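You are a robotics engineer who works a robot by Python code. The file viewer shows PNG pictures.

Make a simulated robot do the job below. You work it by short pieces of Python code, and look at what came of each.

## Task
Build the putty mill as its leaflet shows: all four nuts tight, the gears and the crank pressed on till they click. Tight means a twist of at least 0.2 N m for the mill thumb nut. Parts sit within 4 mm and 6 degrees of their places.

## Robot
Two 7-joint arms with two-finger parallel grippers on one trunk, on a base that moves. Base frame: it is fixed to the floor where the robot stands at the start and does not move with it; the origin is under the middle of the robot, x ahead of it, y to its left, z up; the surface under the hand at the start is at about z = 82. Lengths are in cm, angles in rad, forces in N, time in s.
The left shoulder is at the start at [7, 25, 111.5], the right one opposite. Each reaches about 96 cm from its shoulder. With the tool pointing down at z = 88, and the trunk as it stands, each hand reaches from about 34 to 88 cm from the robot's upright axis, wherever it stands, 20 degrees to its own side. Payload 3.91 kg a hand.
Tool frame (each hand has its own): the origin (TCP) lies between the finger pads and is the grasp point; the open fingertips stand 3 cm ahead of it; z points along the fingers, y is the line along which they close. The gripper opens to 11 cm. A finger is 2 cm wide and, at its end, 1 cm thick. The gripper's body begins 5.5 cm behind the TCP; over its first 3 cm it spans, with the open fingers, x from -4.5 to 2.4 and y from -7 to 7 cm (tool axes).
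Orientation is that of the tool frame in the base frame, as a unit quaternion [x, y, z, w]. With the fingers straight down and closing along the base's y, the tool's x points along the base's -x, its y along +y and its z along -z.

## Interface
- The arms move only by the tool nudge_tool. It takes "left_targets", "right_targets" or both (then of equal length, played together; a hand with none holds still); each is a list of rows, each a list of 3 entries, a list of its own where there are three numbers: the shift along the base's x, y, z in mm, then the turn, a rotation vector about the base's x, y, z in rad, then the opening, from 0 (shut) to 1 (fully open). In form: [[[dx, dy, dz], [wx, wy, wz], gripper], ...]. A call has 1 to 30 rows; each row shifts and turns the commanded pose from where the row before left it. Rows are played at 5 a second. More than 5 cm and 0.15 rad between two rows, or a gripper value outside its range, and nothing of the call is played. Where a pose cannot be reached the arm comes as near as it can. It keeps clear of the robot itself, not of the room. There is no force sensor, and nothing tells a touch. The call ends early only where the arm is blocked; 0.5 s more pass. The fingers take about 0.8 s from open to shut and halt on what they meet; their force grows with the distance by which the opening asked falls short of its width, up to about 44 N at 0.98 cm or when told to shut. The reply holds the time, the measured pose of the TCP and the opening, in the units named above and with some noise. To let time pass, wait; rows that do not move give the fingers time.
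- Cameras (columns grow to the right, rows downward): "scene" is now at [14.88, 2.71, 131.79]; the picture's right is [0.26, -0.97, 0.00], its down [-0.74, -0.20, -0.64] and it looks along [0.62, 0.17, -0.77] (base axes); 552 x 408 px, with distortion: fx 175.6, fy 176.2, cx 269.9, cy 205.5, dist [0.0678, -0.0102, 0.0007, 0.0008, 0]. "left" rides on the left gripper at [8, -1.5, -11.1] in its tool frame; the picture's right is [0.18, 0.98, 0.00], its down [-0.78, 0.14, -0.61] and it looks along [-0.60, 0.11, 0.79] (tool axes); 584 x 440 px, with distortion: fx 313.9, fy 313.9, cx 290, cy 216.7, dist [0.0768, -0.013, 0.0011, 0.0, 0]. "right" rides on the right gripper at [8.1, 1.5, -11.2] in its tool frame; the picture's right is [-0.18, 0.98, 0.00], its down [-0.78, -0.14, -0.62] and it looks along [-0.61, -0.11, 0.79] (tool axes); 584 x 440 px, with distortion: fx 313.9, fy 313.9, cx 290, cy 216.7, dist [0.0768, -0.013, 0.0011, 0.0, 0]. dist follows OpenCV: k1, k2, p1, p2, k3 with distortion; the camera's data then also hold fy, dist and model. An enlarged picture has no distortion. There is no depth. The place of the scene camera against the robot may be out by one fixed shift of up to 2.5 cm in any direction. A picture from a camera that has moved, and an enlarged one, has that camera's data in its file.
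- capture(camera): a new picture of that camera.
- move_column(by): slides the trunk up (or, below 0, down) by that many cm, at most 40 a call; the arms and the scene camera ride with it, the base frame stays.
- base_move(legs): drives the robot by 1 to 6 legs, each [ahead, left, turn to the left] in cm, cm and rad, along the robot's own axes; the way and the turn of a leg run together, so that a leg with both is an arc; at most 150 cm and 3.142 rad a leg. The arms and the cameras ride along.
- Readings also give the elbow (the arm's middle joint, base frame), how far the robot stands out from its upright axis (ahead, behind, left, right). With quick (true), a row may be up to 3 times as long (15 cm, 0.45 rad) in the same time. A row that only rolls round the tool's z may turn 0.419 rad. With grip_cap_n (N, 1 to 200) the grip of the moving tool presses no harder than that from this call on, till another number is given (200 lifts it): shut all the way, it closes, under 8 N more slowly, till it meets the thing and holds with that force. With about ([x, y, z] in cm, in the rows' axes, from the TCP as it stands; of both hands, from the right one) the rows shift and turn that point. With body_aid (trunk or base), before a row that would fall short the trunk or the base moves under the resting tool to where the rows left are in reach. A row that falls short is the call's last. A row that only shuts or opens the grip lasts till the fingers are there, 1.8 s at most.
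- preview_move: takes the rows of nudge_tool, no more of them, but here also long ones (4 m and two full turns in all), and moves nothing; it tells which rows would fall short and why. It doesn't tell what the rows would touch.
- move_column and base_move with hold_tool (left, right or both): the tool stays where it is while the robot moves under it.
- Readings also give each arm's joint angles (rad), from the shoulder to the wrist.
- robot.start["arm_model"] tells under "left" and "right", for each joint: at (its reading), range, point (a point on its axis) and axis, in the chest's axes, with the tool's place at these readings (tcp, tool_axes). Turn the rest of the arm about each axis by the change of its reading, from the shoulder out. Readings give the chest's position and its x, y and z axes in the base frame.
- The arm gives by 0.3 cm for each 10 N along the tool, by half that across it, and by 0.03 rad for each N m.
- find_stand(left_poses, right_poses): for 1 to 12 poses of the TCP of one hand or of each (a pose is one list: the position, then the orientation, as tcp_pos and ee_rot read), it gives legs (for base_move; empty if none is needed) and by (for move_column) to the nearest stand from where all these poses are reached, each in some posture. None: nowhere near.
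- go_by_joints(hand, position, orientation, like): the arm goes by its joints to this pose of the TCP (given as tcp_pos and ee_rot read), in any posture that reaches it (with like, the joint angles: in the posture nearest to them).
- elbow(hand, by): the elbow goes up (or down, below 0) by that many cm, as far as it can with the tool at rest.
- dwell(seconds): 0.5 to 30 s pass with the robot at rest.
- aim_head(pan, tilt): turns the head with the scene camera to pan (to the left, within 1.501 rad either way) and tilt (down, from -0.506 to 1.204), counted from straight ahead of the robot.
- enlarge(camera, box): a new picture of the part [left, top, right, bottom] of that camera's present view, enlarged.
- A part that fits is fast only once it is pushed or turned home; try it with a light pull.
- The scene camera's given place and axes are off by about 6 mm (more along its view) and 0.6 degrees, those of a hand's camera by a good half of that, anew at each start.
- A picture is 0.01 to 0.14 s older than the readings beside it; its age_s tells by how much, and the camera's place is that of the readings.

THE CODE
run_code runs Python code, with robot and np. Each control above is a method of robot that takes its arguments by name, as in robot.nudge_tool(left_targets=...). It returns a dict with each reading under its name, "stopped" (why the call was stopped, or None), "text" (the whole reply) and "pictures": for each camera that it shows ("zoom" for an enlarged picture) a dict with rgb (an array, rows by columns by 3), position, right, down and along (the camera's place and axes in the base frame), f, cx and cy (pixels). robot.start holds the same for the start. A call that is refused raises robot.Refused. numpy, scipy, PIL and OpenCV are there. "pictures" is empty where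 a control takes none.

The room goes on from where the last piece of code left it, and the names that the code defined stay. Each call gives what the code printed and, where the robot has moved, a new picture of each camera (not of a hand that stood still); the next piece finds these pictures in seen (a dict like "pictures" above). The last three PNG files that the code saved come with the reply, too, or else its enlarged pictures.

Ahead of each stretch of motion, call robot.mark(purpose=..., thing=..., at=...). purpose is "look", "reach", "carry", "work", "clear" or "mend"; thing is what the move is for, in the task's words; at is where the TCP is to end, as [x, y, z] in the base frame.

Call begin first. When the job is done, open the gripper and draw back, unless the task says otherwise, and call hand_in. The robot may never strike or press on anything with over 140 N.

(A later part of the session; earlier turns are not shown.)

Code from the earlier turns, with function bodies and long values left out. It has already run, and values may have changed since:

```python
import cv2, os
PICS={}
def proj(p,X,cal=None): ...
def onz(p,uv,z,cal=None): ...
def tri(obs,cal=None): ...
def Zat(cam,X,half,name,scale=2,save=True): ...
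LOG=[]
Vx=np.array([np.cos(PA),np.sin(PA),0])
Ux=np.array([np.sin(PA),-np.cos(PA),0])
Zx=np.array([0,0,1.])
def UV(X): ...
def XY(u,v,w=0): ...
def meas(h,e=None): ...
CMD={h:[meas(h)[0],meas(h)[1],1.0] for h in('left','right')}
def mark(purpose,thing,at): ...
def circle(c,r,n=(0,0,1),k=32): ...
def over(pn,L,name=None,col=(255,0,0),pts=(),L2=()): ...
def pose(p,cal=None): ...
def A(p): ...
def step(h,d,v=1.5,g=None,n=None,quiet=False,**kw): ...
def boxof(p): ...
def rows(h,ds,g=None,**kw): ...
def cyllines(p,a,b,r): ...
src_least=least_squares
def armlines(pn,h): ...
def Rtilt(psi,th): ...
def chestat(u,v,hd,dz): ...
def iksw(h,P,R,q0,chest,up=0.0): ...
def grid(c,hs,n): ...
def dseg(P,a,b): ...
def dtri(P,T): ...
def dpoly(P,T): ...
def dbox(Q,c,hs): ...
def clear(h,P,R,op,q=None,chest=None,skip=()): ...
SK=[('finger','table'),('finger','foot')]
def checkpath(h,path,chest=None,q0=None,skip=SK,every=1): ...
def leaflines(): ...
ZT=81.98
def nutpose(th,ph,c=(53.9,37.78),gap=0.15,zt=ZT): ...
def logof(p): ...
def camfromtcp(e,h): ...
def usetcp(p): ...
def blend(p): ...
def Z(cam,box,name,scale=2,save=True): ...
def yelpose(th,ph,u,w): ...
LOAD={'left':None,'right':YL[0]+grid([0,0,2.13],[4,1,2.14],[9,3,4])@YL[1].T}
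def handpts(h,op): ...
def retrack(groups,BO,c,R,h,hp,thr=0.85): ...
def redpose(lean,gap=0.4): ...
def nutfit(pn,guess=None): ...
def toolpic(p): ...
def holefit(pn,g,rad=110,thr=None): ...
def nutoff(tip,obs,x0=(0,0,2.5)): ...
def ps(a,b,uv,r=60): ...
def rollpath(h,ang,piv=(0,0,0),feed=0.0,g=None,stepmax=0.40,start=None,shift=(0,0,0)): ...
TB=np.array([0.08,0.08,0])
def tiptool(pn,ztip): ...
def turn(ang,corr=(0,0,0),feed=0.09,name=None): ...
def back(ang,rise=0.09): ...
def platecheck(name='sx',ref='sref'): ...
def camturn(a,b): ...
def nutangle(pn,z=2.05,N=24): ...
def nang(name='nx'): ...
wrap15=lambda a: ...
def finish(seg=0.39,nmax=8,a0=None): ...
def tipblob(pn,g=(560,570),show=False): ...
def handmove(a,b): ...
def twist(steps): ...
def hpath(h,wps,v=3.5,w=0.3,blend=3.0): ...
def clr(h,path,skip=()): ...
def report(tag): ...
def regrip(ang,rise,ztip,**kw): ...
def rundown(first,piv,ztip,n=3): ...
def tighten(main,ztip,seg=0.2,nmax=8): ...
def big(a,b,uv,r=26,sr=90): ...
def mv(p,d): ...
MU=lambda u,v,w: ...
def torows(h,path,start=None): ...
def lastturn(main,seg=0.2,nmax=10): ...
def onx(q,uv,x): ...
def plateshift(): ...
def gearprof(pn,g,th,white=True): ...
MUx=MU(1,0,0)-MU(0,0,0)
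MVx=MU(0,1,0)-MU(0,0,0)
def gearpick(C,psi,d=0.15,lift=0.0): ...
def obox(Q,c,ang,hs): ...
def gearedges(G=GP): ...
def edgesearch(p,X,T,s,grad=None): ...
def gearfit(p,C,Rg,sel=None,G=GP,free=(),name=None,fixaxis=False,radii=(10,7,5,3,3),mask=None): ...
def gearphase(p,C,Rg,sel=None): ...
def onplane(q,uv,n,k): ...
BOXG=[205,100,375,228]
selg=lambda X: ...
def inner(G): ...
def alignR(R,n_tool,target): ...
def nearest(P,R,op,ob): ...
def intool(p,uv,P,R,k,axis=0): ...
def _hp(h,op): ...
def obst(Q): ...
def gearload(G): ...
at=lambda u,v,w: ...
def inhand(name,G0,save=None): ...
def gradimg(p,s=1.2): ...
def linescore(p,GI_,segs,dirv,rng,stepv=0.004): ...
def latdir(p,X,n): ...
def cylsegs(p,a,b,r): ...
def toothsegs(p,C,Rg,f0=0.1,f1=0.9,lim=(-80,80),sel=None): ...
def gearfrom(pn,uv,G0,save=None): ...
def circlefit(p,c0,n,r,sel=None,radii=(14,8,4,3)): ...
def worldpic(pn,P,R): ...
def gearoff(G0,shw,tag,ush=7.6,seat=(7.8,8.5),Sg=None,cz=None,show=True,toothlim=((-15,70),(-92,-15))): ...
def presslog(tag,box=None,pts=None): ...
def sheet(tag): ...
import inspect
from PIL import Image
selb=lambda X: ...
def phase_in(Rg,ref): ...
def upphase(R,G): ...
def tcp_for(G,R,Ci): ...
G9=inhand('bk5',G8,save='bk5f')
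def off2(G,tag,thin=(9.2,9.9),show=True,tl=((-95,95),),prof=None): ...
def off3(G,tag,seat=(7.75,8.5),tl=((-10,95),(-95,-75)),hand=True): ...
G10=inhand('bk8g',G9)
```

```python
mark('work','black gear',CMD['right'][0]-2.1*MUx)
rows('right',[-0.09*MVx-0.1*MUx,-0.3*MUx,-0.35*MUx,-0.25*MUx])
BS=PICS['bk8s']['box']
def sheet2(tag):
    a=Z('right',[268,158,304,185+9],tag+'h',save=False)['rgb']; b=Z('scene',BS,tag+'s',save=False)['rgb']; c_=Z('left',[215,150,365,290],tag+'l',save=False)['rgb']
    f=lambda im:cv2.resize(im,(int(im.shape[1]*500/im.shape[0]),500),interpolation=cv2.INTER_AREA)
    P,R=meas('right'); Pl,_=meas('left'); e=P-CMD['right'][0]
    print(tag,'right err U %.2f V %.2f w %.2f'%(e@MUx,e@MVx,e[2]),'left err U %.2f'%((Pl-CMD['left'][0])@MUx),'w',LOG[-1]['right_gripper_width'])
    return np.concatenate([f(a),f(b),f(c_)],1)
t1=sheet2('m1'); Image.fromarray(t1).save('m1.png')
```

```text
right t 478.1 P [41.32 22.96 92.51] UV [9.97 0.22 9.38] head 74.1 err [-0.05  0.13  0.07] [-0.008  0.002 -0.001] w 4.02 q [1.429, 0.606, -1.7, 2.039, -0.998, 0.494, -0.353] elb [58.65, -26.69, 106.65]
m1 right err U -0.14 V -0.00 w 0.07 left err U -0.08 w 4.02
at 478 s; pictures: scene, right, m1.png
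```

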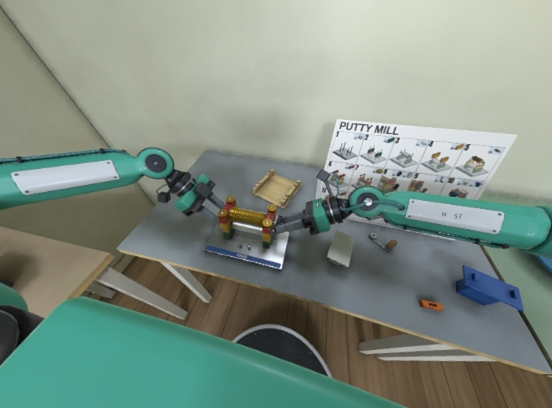

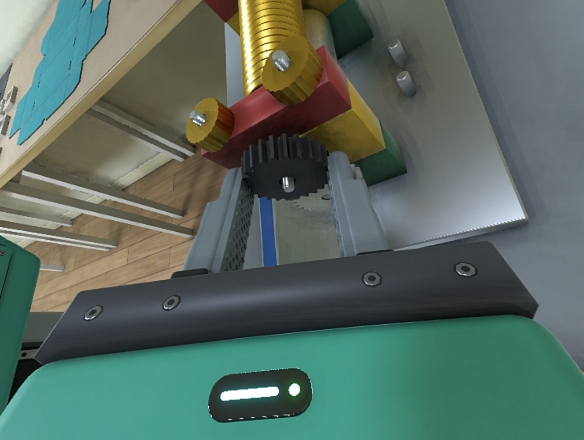

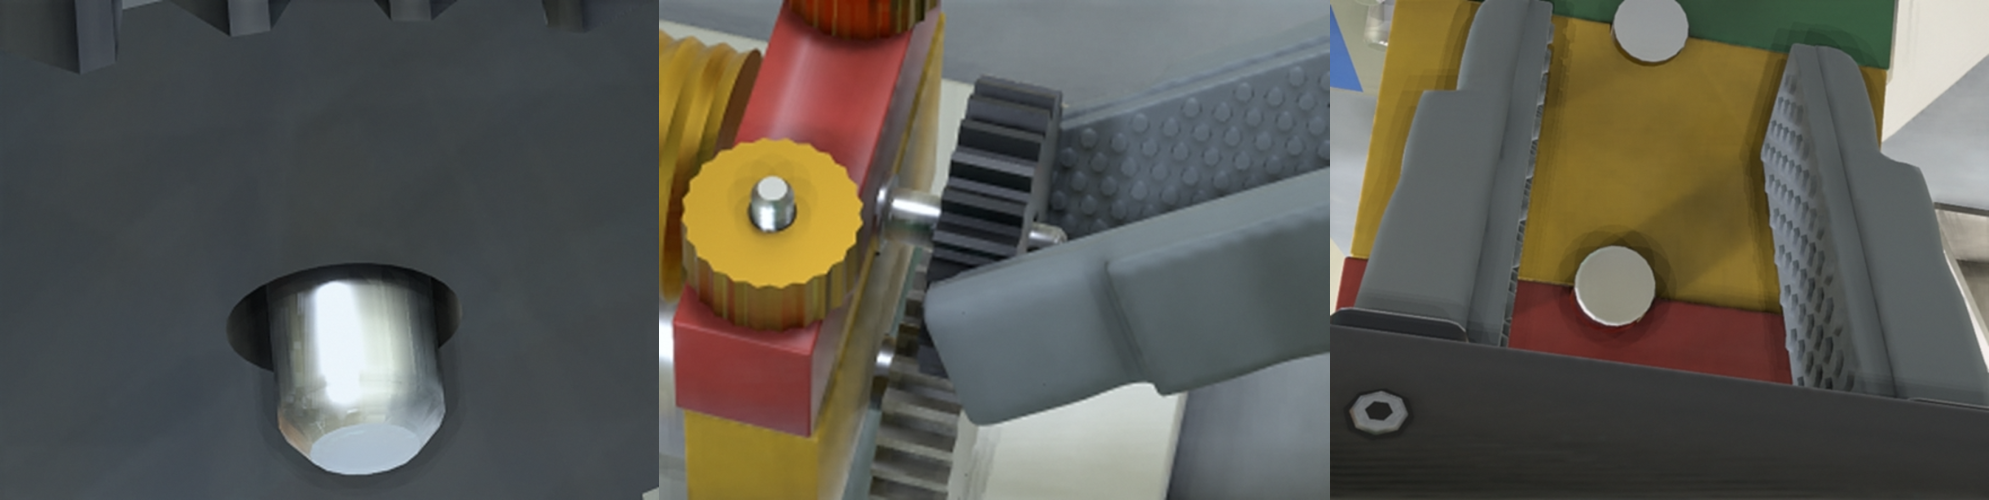

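```python
rows('right',[-0.1*MUx,-0.3*MUx,-0.35*MUx,-0.25*MUx,-0.15*MUx],grip_cap_n=32)
t2=sheet2('m2'); Image.fromarray(np.concatenate([t1,t2],0)).save('m2.png')
G11=inhand('m2g',G10,save='m2gf')
```

```text
right t 479.4 P [40.94 23.78 92.44] UV [9.07 0.16 9.31] head 74.3 err [-0.   -0.12 -0.  ] [-0.007  0.001  0.002] w 3.98 q [1.452, 0.578, -1.716, 2.028, -0.984, 0.48, -0.346] elb [59.18, -25.79, 106.96]
m2 right err U 0.11 V -0.05 w -0.00 left err U -0.07 w 3.98
in hand [0.3739 0.0762 2.134 ] [-0.5057 -0.0005 -0.8627] turned [ 0.1 -0.   0.1] (np.float64(0.45), np.int64(136)) w 3.98
at 479 s; pictures: scene, right, m2.png, m2gf.png
```

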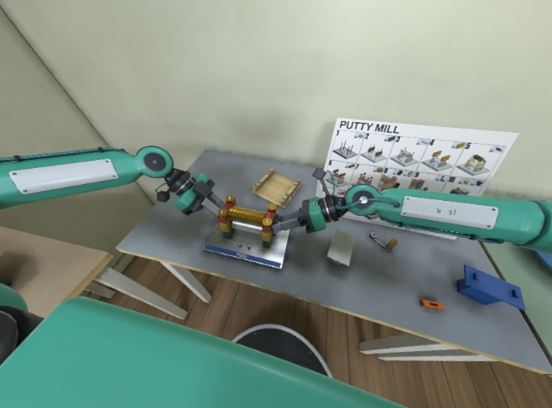

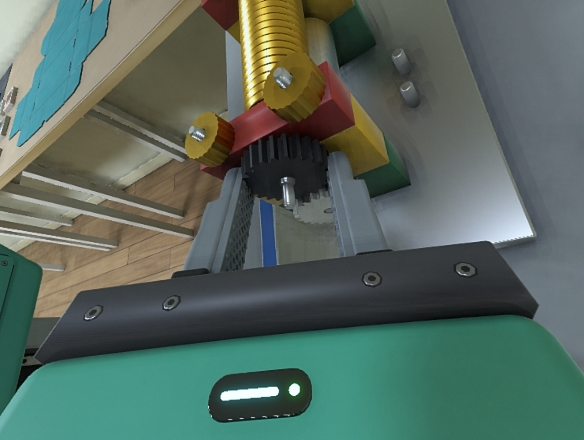

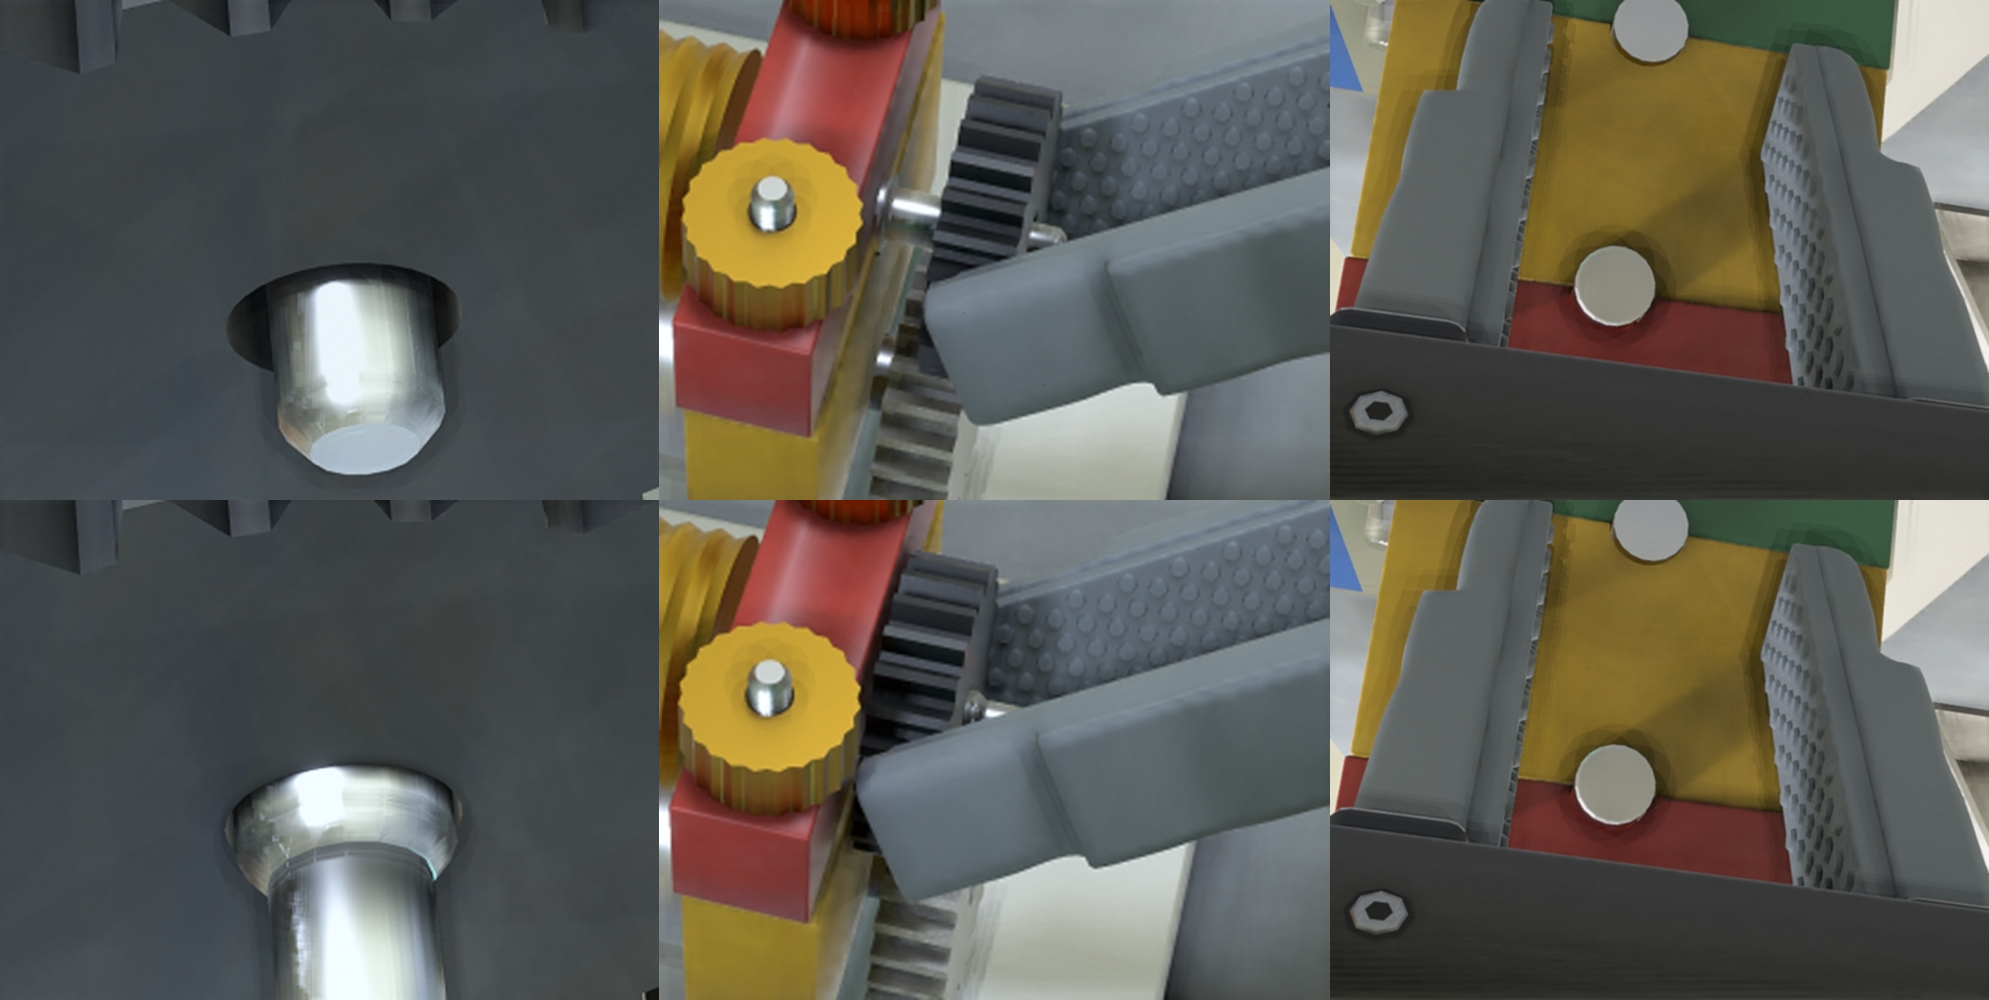

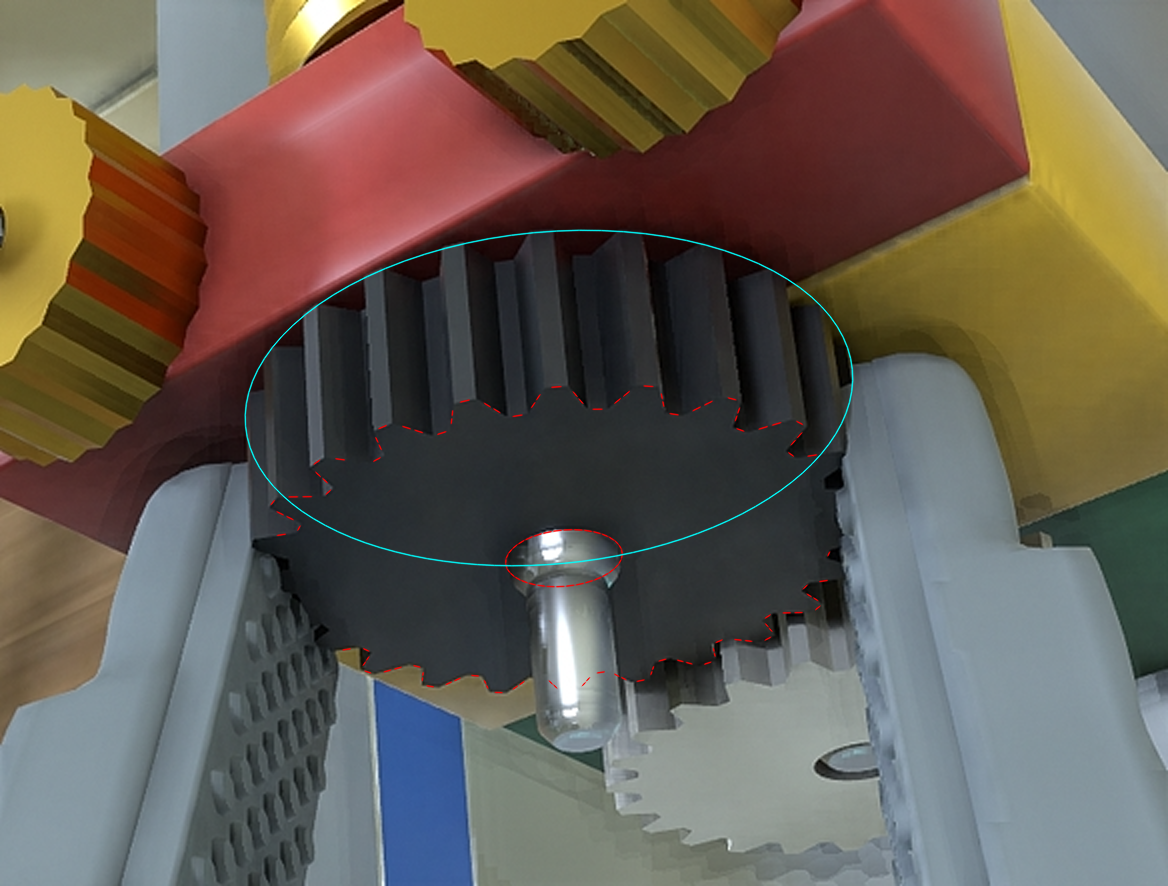

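```python
rows('right',[-0.15*MUx,-0.25*MUx,-0.2*MUx,-0.15*MUx])
t3=sheet2('m3'); Image.fromarray(np.concatenate([t2,t3],0)).save('m3.png')
G12=inhand('m3g',G11,save='m3gf')
```

```text
right t 480.3 P [40.94 23.79 92.4 ] UV [9.06 0.17 9.27] head 74.4 err [ 0.28 -0.8  -0.04] [-0.012  0.002  0.002] w 3.98 q [1.454, 0.571, -1.717, 2.023, -0.986, 0.482, -0.34] elb [59.19, -25.38, 106.73]
m3 right err U 0.85 V -0.04 w -0.04 left err U -0.06 w 3.98
in hand [0.3688 0.0758 2.1369] [-0.5098  0.0017 -0.8603] turned [0.3 0.1 0. ] (np.float64(0.03), np.int64(133)) w 3.98
at 480 s; pictures: scene, m3.png, m3gf.png
```

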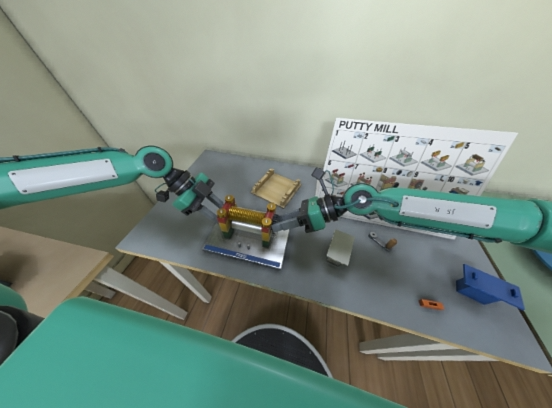

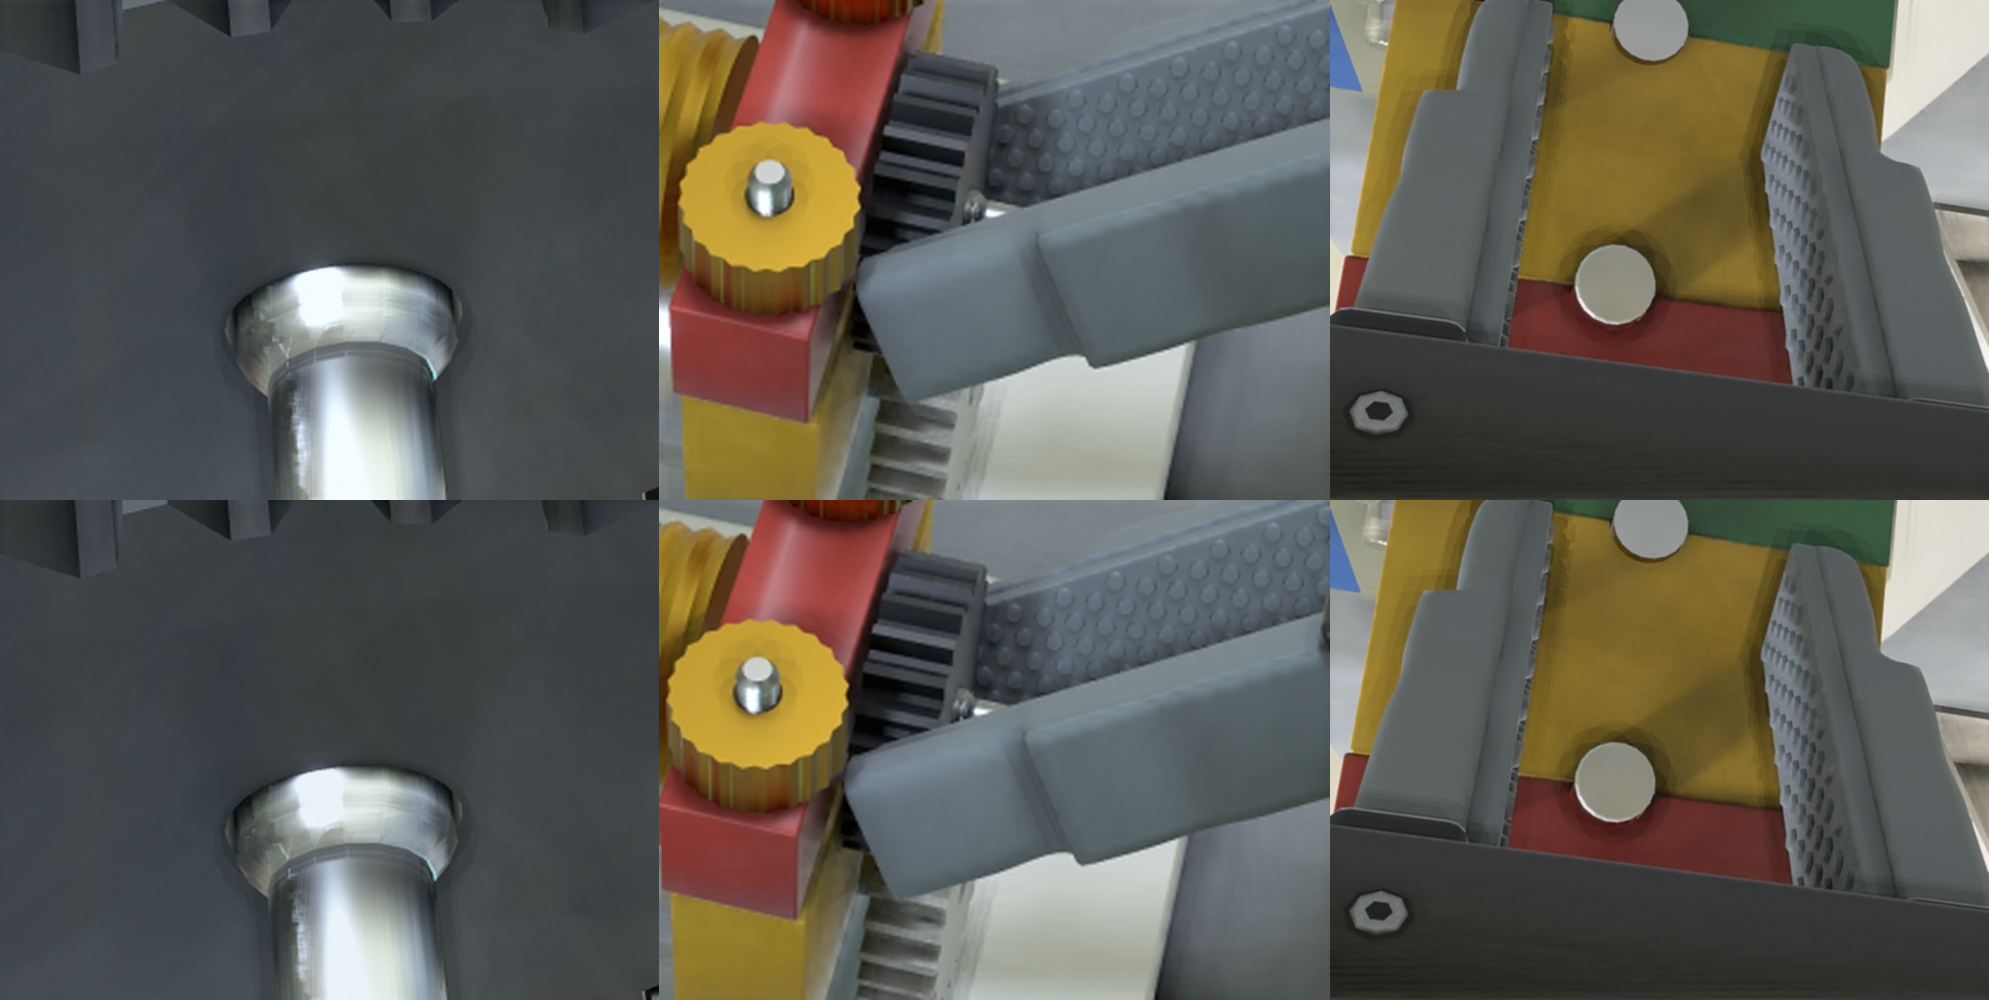

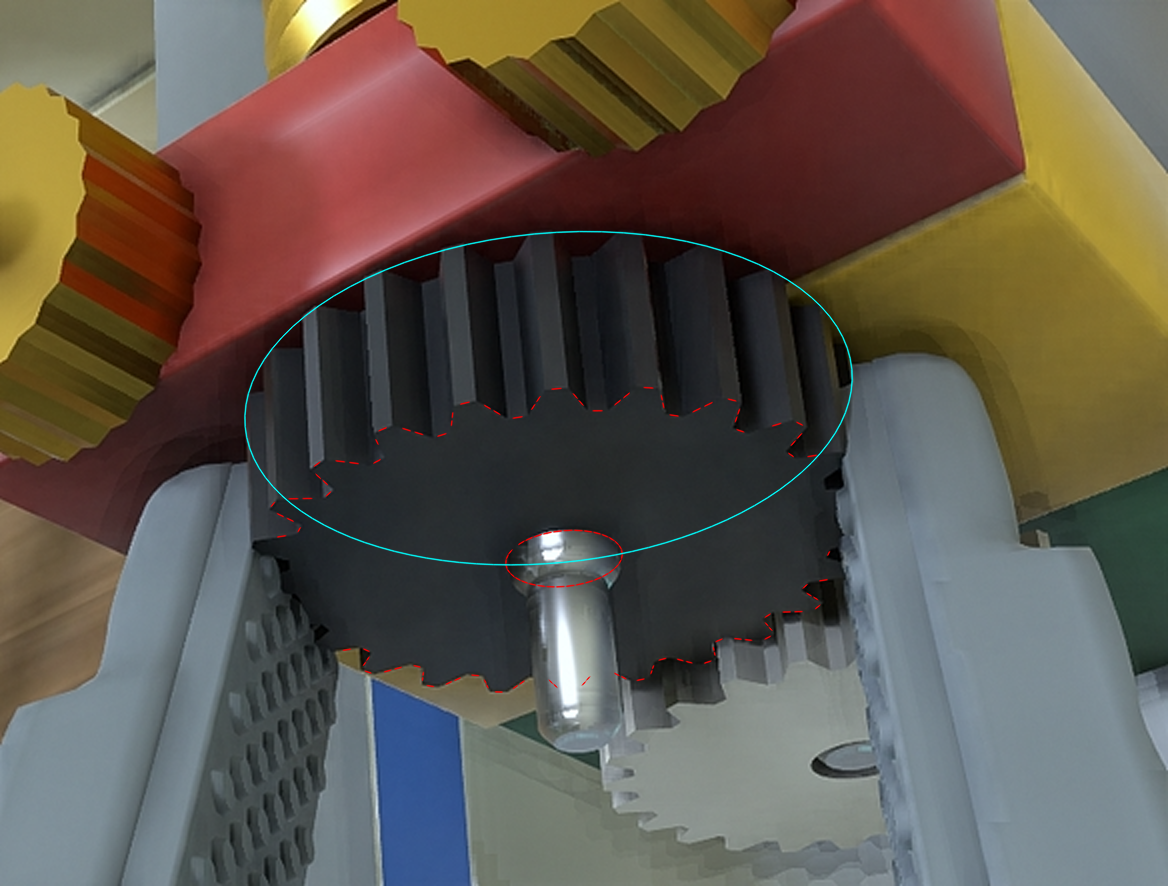

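```python
P,R=meas('right'); q=worldpic('m3g',P,R); Cg=P+R@(G12[0]-TB); n=(R@G12[1])[:,2]; Ci=Cg-1.18*n
for uv in [(1024,176),(800,286)]:
    X=onz(q,uv,Cg[2]); print('frame',((X-Ci)@MUx).round(2),((X-Ci)@MVx).round(2))
X=onz(q,(580,740),Cg[2]); print('tip',((X-Ci)@MUx).round(2),((X-Ci)@MVx).round(2))
mark('work','black gear',CMD['right'][0]+1.35*MUx)
step('right',1.35*MUx,n=5,quiet=True)
t4=sheet2('m4'); Image.fromarray(np.concatenate([t3,t4],0)).save('m4.png')
G13=inhand('m4g',G12,save='m4gf')
```

```text
frame -0.13 3.9
frame -0.11 2.19
tip 2.61 -0.01
m4 right err U -0.24 V 0.01 w -0.09 left err U -0.09 w 3.98
in hand [0.3718 0.0772 2.1329] [-0.51    0.0022 -0.8602] turned [0.  0.  0.1] (np.float64(0.43), np.int64(134)) w 3.98
at 481 s; pictures: scene, m4.png, m4gf.png
```

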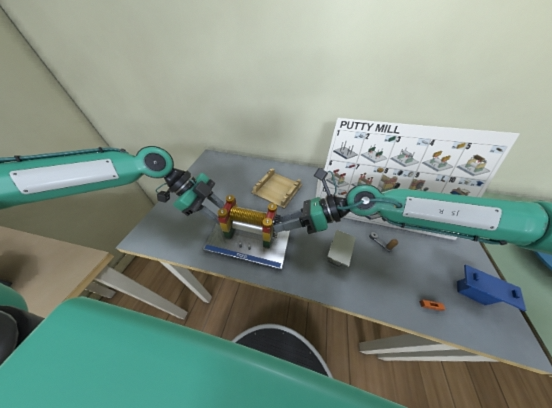

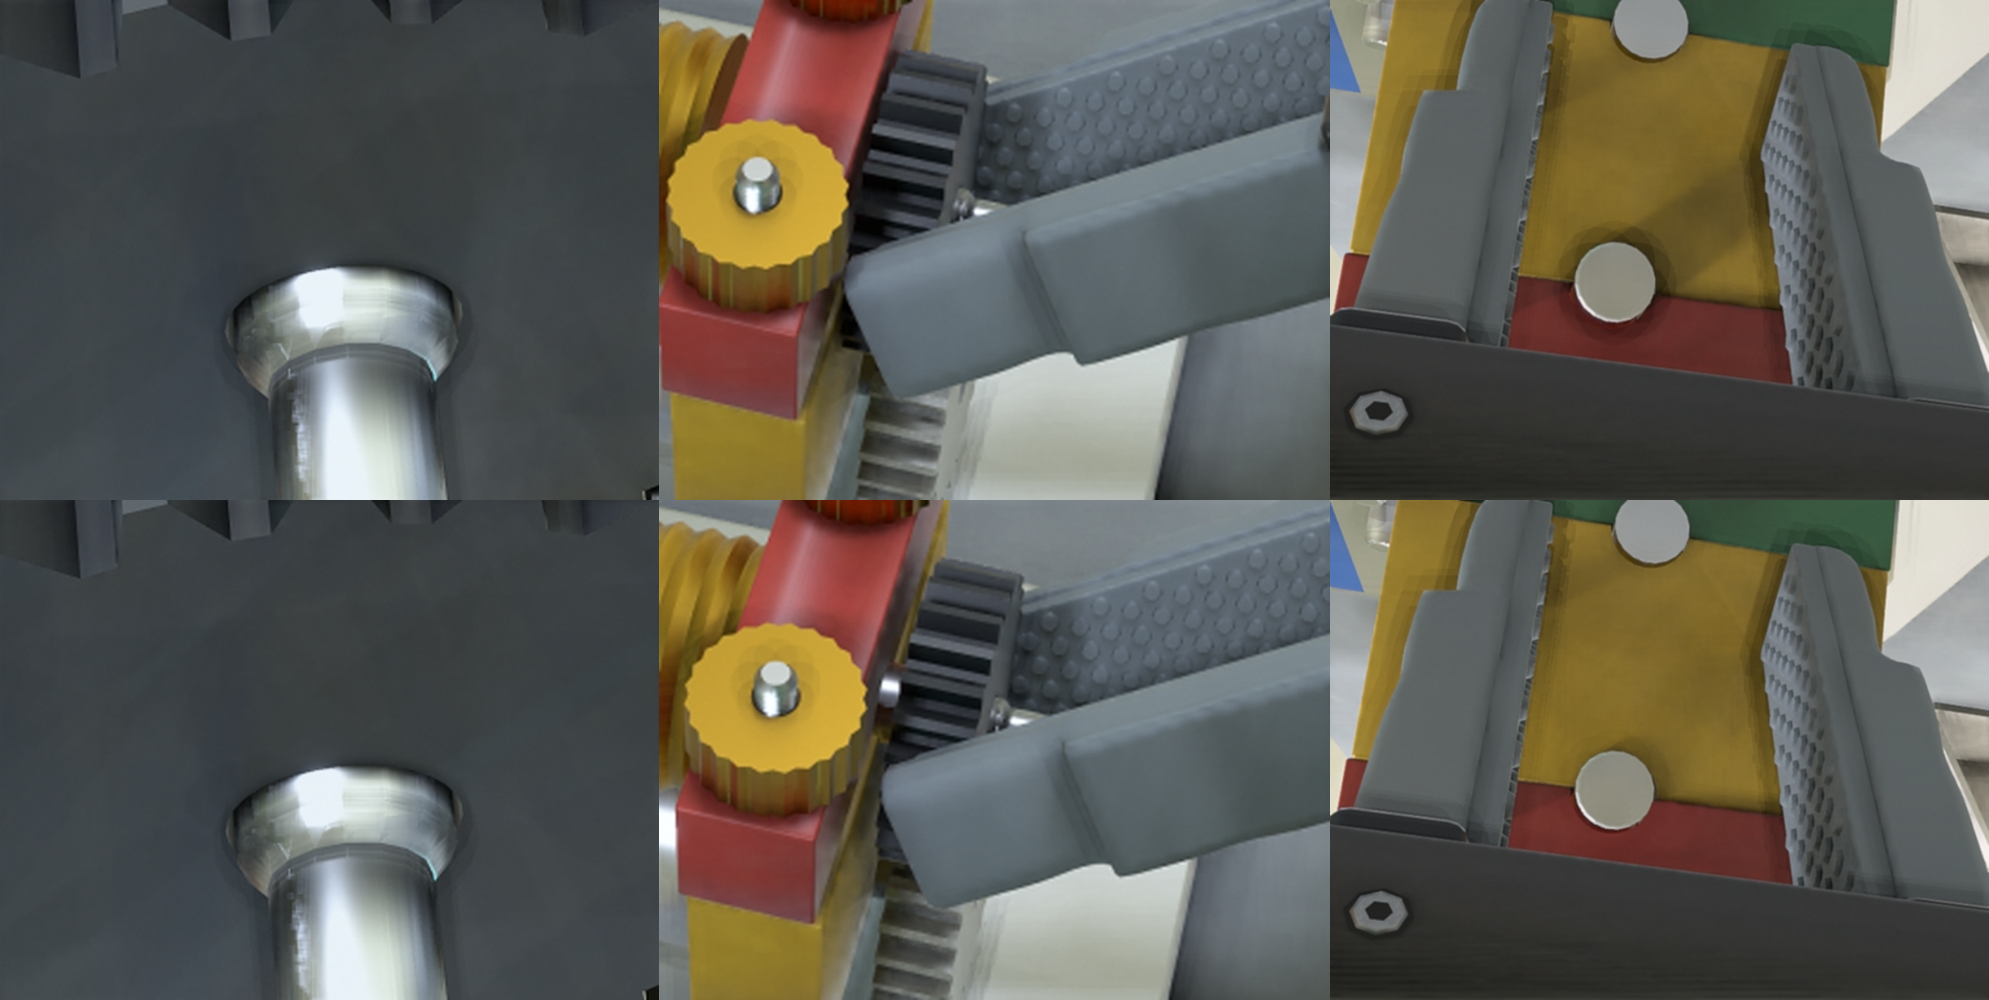

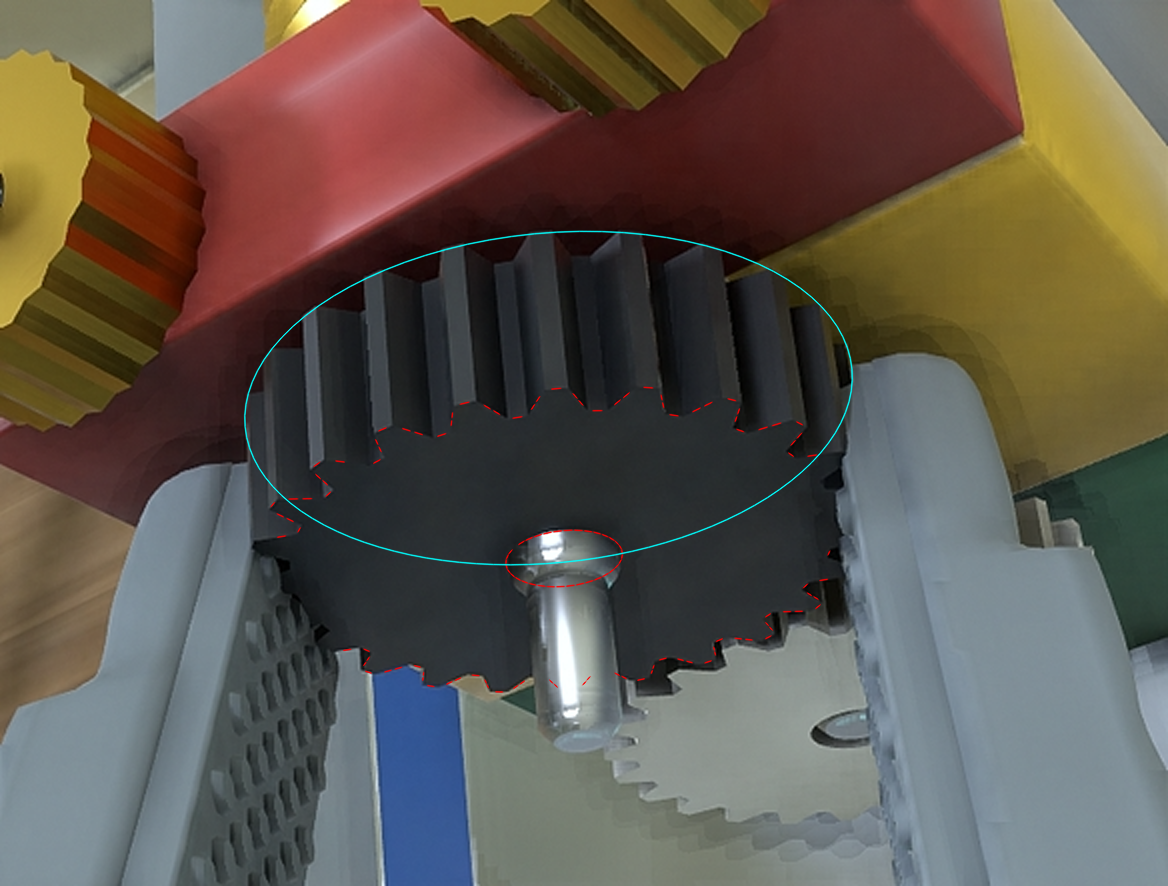

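```python
pr=Zat('scene',MU(0,0,7),10,'rol')
pc=Zat('scene',XY(38,7.6,0.5),6,'crk0')
Image.fromarray(PICS['r50c']['rgb']).save('r50c.png')
```

```text
at 481 s; pictures: rol.png, crk0.png, r50c.png
```

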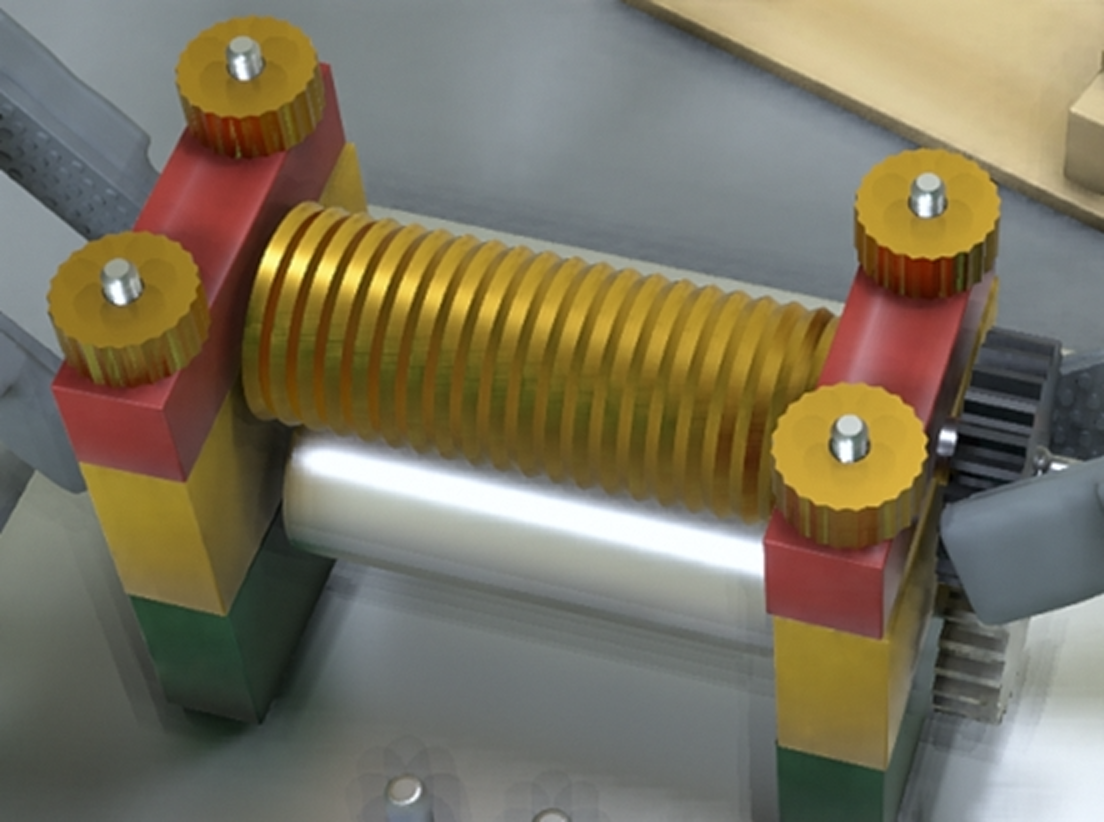

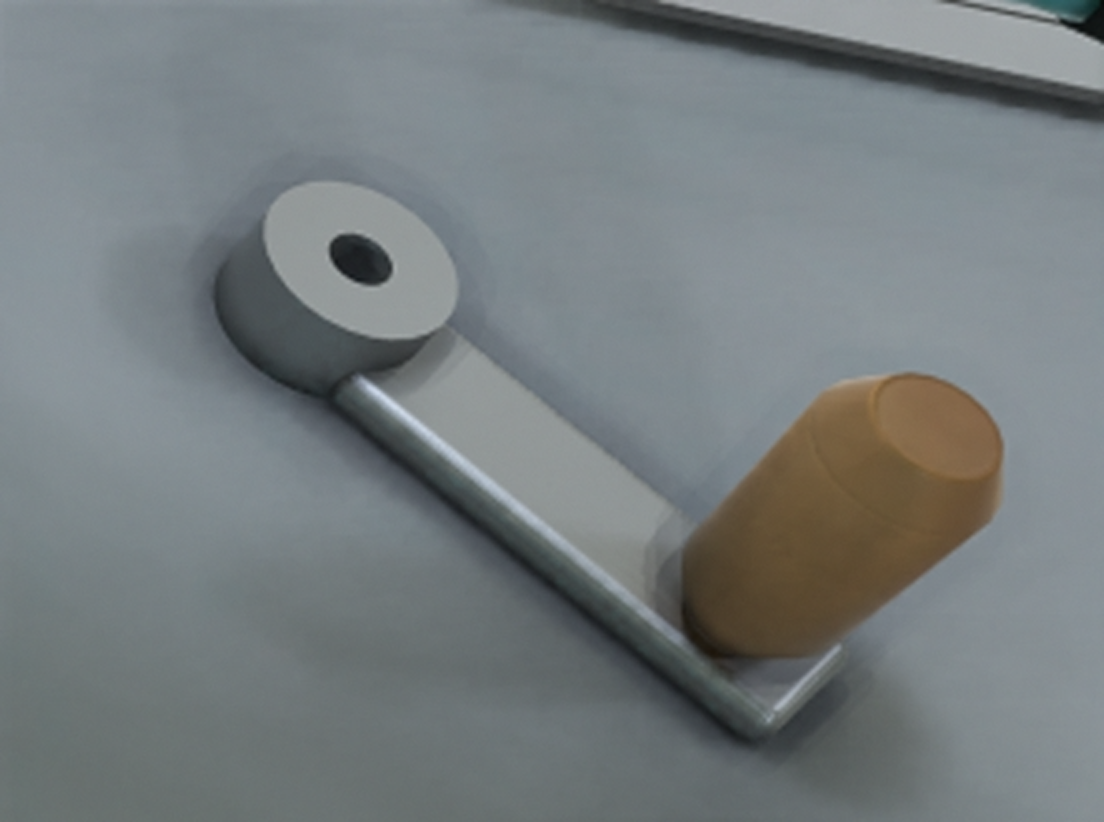

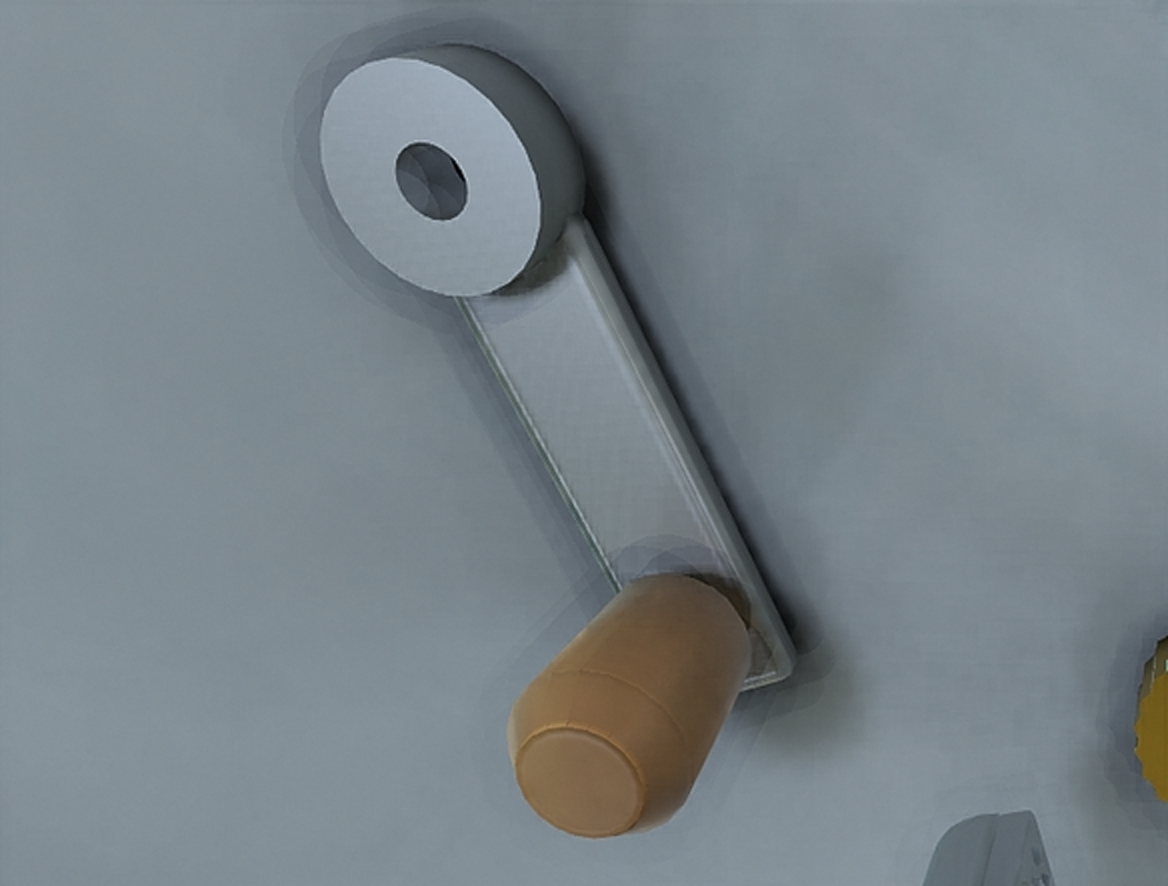

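```python
pa=A(PICS['crk0']); pb=PICS['r50c']
for nm,p_,pts in(('scene',pa,dict(hub=(361,259),htop=(938,427),armA=(352,374),armB=(770,712),armC=(842,648))),('hand',pb,dict(hub=(432,181),htop=(578,781)))):
    print(nm,{k:UV(onz(p_,v,ZT+(1.1 if k=='hub' else 4.0 if k=='htop' else 0.45))).tolist() for k,v in pts.items()})
def circfit2(p,C,n,r,sel=None,radii=(10,6,3,3),fixn=True):
    """centre kept on its plane, radius free"""
    im=cv2.GaussianBlur(p['rgb'].astype(np.float32),(0,0),1.0); e1=np.cross(n,[0.3,0.5,0.8]); e1/=np.linalg.norm(e1); e2=np.cross(n,e1); a=np.radians(np.arange(0,360,6.)); E=np.outer(np.cos(a),e1)+np.outer(np.sin(a),e2); T=np.cross(n,E)
    for s in radii:
        X=C+r*E; k=np.ones(len(E),bool) if sel is None else sel(X); e,nn,g=edgesearch(p,X,T,s,im); k&=g>0.6
        f=lambda x:((proj(p,C+x[0]*e1+x[1]*e2+(r+x[2])*E[k])-e[k])*nn[k]).sum(1); rr=src_least(f,np.zeros(3),loss='soft_l1',f_scale=0.7); C=C+rr.x[0]*e1+rr.x[1]*e2; r+=rr.x[2]
    return C,r,np.median(np.abs(rr.fun)).round(2),k.sum()
for p_,uv in((pa,(361,259)),(pb,(432,181))):
    for r0 in(1.0,0.32):
        c=circfit2(p_,onz(p_,uv,ZT+1.1),Zx,r0); print(UV(c[0]),np.round(c[1],3),c[2:])
```

```text
scene {'hub': [36.29, 9.19, -0.05], 'htop': [40.22, 6.39, 2.85], 'armA': [36.36, 8.12, -0.7], 'armB': [40.13, 4.99, -0.7], 'armC': [40.98, 5.97, -0.7]}
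hand {'hub': [36.3, 9.16, -0.05], 'htop': [39.97, 5.8, 2.85]}
[36.29  9.19 -0.05] 0.996 (np.float64(0.02), np.int64(60))
[36.29  9.19 -0.05] 0.324 (np.float64(0.02), np.int64(60))
[36.3   9.15 -0.05] 1.005 (np.float64(0.01), np.int64(60))
[36.29  9.15 -0.05] 0.329 (np.float64(0.01), np.int64(60))
at 481 s; pictures: none, as the robot has not moved
```

```python
try:
    X=tri([(pa,(938,427)),(pb,(578,781))]); print(X if not isinstance(X,tuple) else (UV(X[0]),X[1:]))
except Exception as e: print(e)
Hc=XY(36.29,9.17,-0.05); aUV=np.radians(-39.7); adir=np.cos(aUV)*Ux+np.sin(aUV)*Vx; psi0=np.degrees(np.arctan2(-adir[1],-adir[0])); print(psi0)
LOAD['right']=None
def hubpick(C,psi,th,d=0.0,gap=0.12):
    R=Rtilt(psi,-th); t=np.radians(th); hv=np.array([np.cos(np.radians(psi)),np.sin(np.radians(psi)),0])
    low=0.7*np.sin(t)+2.7*np.cos(t)+0.3; ahead=2.7*np.sin(t)-0.7*np.cos(t)   # lowest point of the rounded corner: below and ahead of the TCP
    P=C+hv*(ahead+d); P[2]=ZT+low+gap; return P,R
for th in(30,20,12):
    for dp in(0,-15,10):
        P_,R_=hubpick(Hc,psi0+dp,th); print(th,dp,UV(P_),clr('right',[(P_,R_,0.3),(P_+2*Zx,R_,0.3)]))
```

```text
(array([39.99,  6.08,  3.25]), ([0.017276440824094172, 0.017276440824097284],))
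71.9
30 0 [35.72  9.65  1.96] [(-0.21, 'cam', 'leaf'), (0.0, 'cam', 'gus25'), (0.52, 'finger', 'crank'), (2.6, 'finger', 'handle'), (4.34, 'body', 'white')]
30 -15 [35.86  9.78  1.96] [(-0.25, 'cam', 'leaf'), (0.06, 'finger', 'crank'), (0.97, 'cam', 'gus25'), (2.03, 'finger', 'handle'), (5.29, 'body', 'white')]
30 10 [35.64  9.54  1.96] [(-0.13, 'cam', 'leaf'), (0.21, 'cam', 'gus25'), (0.26, 'finger', 'crank'), (2.42, 'finger', 'handle'), (3.5, 'body', 'white')]
20 0 [36.09  9.34  2.05] [(-0.21, 'cam', 'leaf'), (0.52, 'finger', 'crank'), (1.39, 'cam', 'gus25'), (2.54, 'finger', 'handle'), (4.32, 'body', 'white')]
20 -15 [36.14  9.39  2.05] [(-0.24, 'cam', 'leaf'), (0.04, 'finger', 'crank'), (1.96, 'finger', 'handle'), (2.11, 'cam', 'gus25'), (5.0, 'body', 'white')]
20 10 [36.06  9.3   2.05] [(0.24, 'finger', 'crank'), (0.72, 'cam', 'leaf'), (1.18, 'cam', 'gus25'), (2.35, 'finger', 'handle'), (3.59, 'body', 'white')]
12 0 [36.38  9.09  2.06] [(0.52, 'finger', 'crank'), (0.98, 'cam', 'leaf'), (2.52, 'finger', 'handle'), (3.28, 'cam', 'gus25'), (4.36, 'body', 'white')]
12 -15 [36.36  9.07  2.06] [(-0.13, 'cam', 'leaf'), (0.03, 'finger', 'crank'), (1.93, 'finger', 'handle'), (3.88, 'cam', 'gus25'), (4.85, 'body', 'white')]
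12 10 [36.4   9.11  2.06] [(0.24, 'finger', 'crank'), (2.22, 'cam', 'leaf'), (2.33, 'finger', 'handle'), (3.03, 'cam', 'gus25'), (3.82, 'body', 'white')]
at 481 s; pictures: none, as the robot has not moved
```

```python
def crankpts(C,n,ad):
    """C: centre of the hub's outer face, n its normal, ad along the arm"""
    s=np.cross(n,ad); L=[circle(C-k*n,1.0,n,16) for k in(0,1.1)]
    for d in np.linspace(1,5.6,6):
        for y in(-0.7,0.7):
            for k in(0.65,1.1): L.append((C+d*ad+y*s-k*n)[None])
    for k in(-0.5,1,2.5,3.3): L.append(circle(C+4.8*ad+k*n,0.9,n,8))
    return np.concatenate(L)
for th in(14,12,10,8):
    for dp in(0,5,10):
        LOAD['right']=None
        P_,R_=hubpick(Hc,psi0+dp,th); c1=clr('right',[(P_,R_,0.28),(P_+2*Zx,R_,0.28)],skip=[('finger','crank')])
        Ct,nt,at=R_.T@(Hc-P_),R_.T@Zx,R_.T@adir
        Rin=np.stack([MUx,-Zx,np.cross(MUx,-Zx)],1)@np.stack([nt,at,np.cross(nt,at)],1).T
        Pin=MU(10.2,-0.1,8.5)-Rin@Ct; LOAD['right']=crankpts(Ct,nt,at)
        pth=[(Pin+k*MUx,Rin,0.18) for k in(0,1,2,3)]
        ch=(np.array(LOG[-1]['chest position']),np.array(LOG[-1]['chest axes']).T); q_,e_=iksw('right',Pin+2*MUx,Rin,np.array(LOG[-1]['right_joint angles']),ch)
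        c2=[c for c in clear('right',Pin+2*MUx,Rin,2.0,q_,ch,SK) if c[1]!='load'][:3]
        print(th,dp,c1[:2],'| ins',clr('right',pth,skip=[('load','ushaft'),('load','lshaft'),('finger','ushaft')])[:2],c2,q_.round(2))
LOAD['right']=gearload(G13)
```

```text
14 0 [(0.56, 'cam', 'leaf'), (2.46, 'finger', 'handle')] | ins [(0.69, 'body', 'white'), (1.79, 'load', 'mill')] [(0.98, 'body', 'white'), (1.1, 'finger', 'ushaft'), (2.84, 'neck', 'white')] [ 1.33  0.74 -1.76  2.16 -0.85  0.12 -1.09]
14 5 [(1.17, 'cam', 'leaf'), (2.47, 'finger', 'handle')] | ins [(0.49, 'body', 'white'), (1.79, 'load', 'mill')] [(0.78, 'body', 'white'), (1.11, 'finger', 'ushaft'), (2.83, 'neck', 'white')] [ 1.33  0.74 -1.77  2.17 -0.99  0.09 -1.03]
14 10 [(1.84, 'cam', 'leaf'), (2.28, 'finger', 'handle')] | ins [(0.32, 'body', 'white'), (1.79, 'load', 'mill')] [(0.6, 'body', 'white'), (1.12, 'finger', 'ushaft'), (2.8, 'neck', 'white')] [ 1.33  0.75 -1.77  2.18 -1.22  0.07 -0.9 ]
12 0 [(0.98, 'cam', 'leaf'), (2.45, 'finger', 'handle')] | ins [(0.3, 'body', 'white'), (1.79, 'load', 'mill')] [(0.55, 'body', 'white'), (1.11, 'finger', 'ushaft'), (2.36, 'neck', 'white')] [ 1.32  0.74 -1.77  2.15 -0.48  0.11 -1.47]
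12 5 [(1.57, 'cam', 'leaf'), (2.47, 'finger', 'handle')] | ins [(0.11, 'body', 'white'), (1.79, 'load', 'mill')] [(0.36, 'body', 'white'), (1.12, 'finger', 'ushaft'), (2.36, 'neck', 'white')] [ 1.32  0.74 -1.77  2.16 -0.51  0.09 -1.53]
12 10 [(2.22, 'cam', 'leaf'), (2.28, 'finger', 'handle')] | ins [(0.05, 'body', 'white'), (1.79, 'load', 'mill')] [(0.19, 'body', 'white'), (1.13, 'finger', 'ushaft'), (2.33, 'neck', 'white')] [ 1.32  0.75 -1.78  2.17 -0.52  0.06 -1.61]
10 0 [(1.4, 'cam', 'leaf'), (2.45, 'finger', 'handle')] | ins [(0.03, 'body', 'white'), (1.79, 'load', 'mill')] [(0.13, 'body', 'white'), (1.12, 'finger', 'ushaft'), (1.89, 'neck', 'white')] [ 1.31  0.74 -1.77  2.14 -0.11  0.12 -1.86]
10 5 [(1.97, 'cam', 'leaf'), (2.47, 'finger', 'handle')] | ins [(-0.06, 'body', 'white'), (1.79, 'load', 'mill')] [(-0.06, 'body', 'white'), (1.13, 'finger', 'ushaft'), (1.88, 'neck', 'white')] [ 1.31  0.75 -1.78  2.15 -0.05  0.1  -2.01]
10 10 [(2.27, 'finger', 'handle'), (2.59, 'cam', 'leaf')] | ins [(-0.23, 'body', 'white'), (1.79, 'load', 'mill')] [(-0.02, 'body', 'white'), (1.14, 'finger', 'ushaft'), (1.86, 'neck', 'white')] [ 1.31  0.75 -1.78  2.16  0.07  0.08 -2.21]
8 0 [(1.82, 'cam', 'leaf'), (2.45, 'finger', 'handle')] | ins [(-0.29, 'body', 'white'), (1.79, 'load', 'mill')] [(-0.12, 'body', 'white'), (1.13, 'finger', 'ushaft'), (1.41, 'neck', 'white')] [ 1.3   0.74 -1.78  2.13  0.18  0.14 -2.16]
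8 5 [(2.37, 'cam', 'leaf'), (2.47, 'finger', 'handle')] | ins [(-0.48, 'body', 'white'), (1.79, 'load', 'mill')] [(-0.31, 'body', 'white'), (1.14, 'finger', 'ushaft'), (1.41, 'neck', 'white')] [ 1.3   0.74 -1.78  2.14  0.25  0.13 -2.32]
8 10 [(2.28, 'finger', 'handle'), (2.75, 'finger', 'leaf')] | ins [(-0.64, 'body', 'white'), (1.79, 'load', 'mill')] [(-0.48, 'body', 'white'), (1.15, 'finger', 'ushaft'), (1.4, 'neck', 'white')] [ 1.3   0.75 -1.79  2.14  0.35  0.12 -2.51]
at 481 s; pictures: none, as the robot has not moved
```

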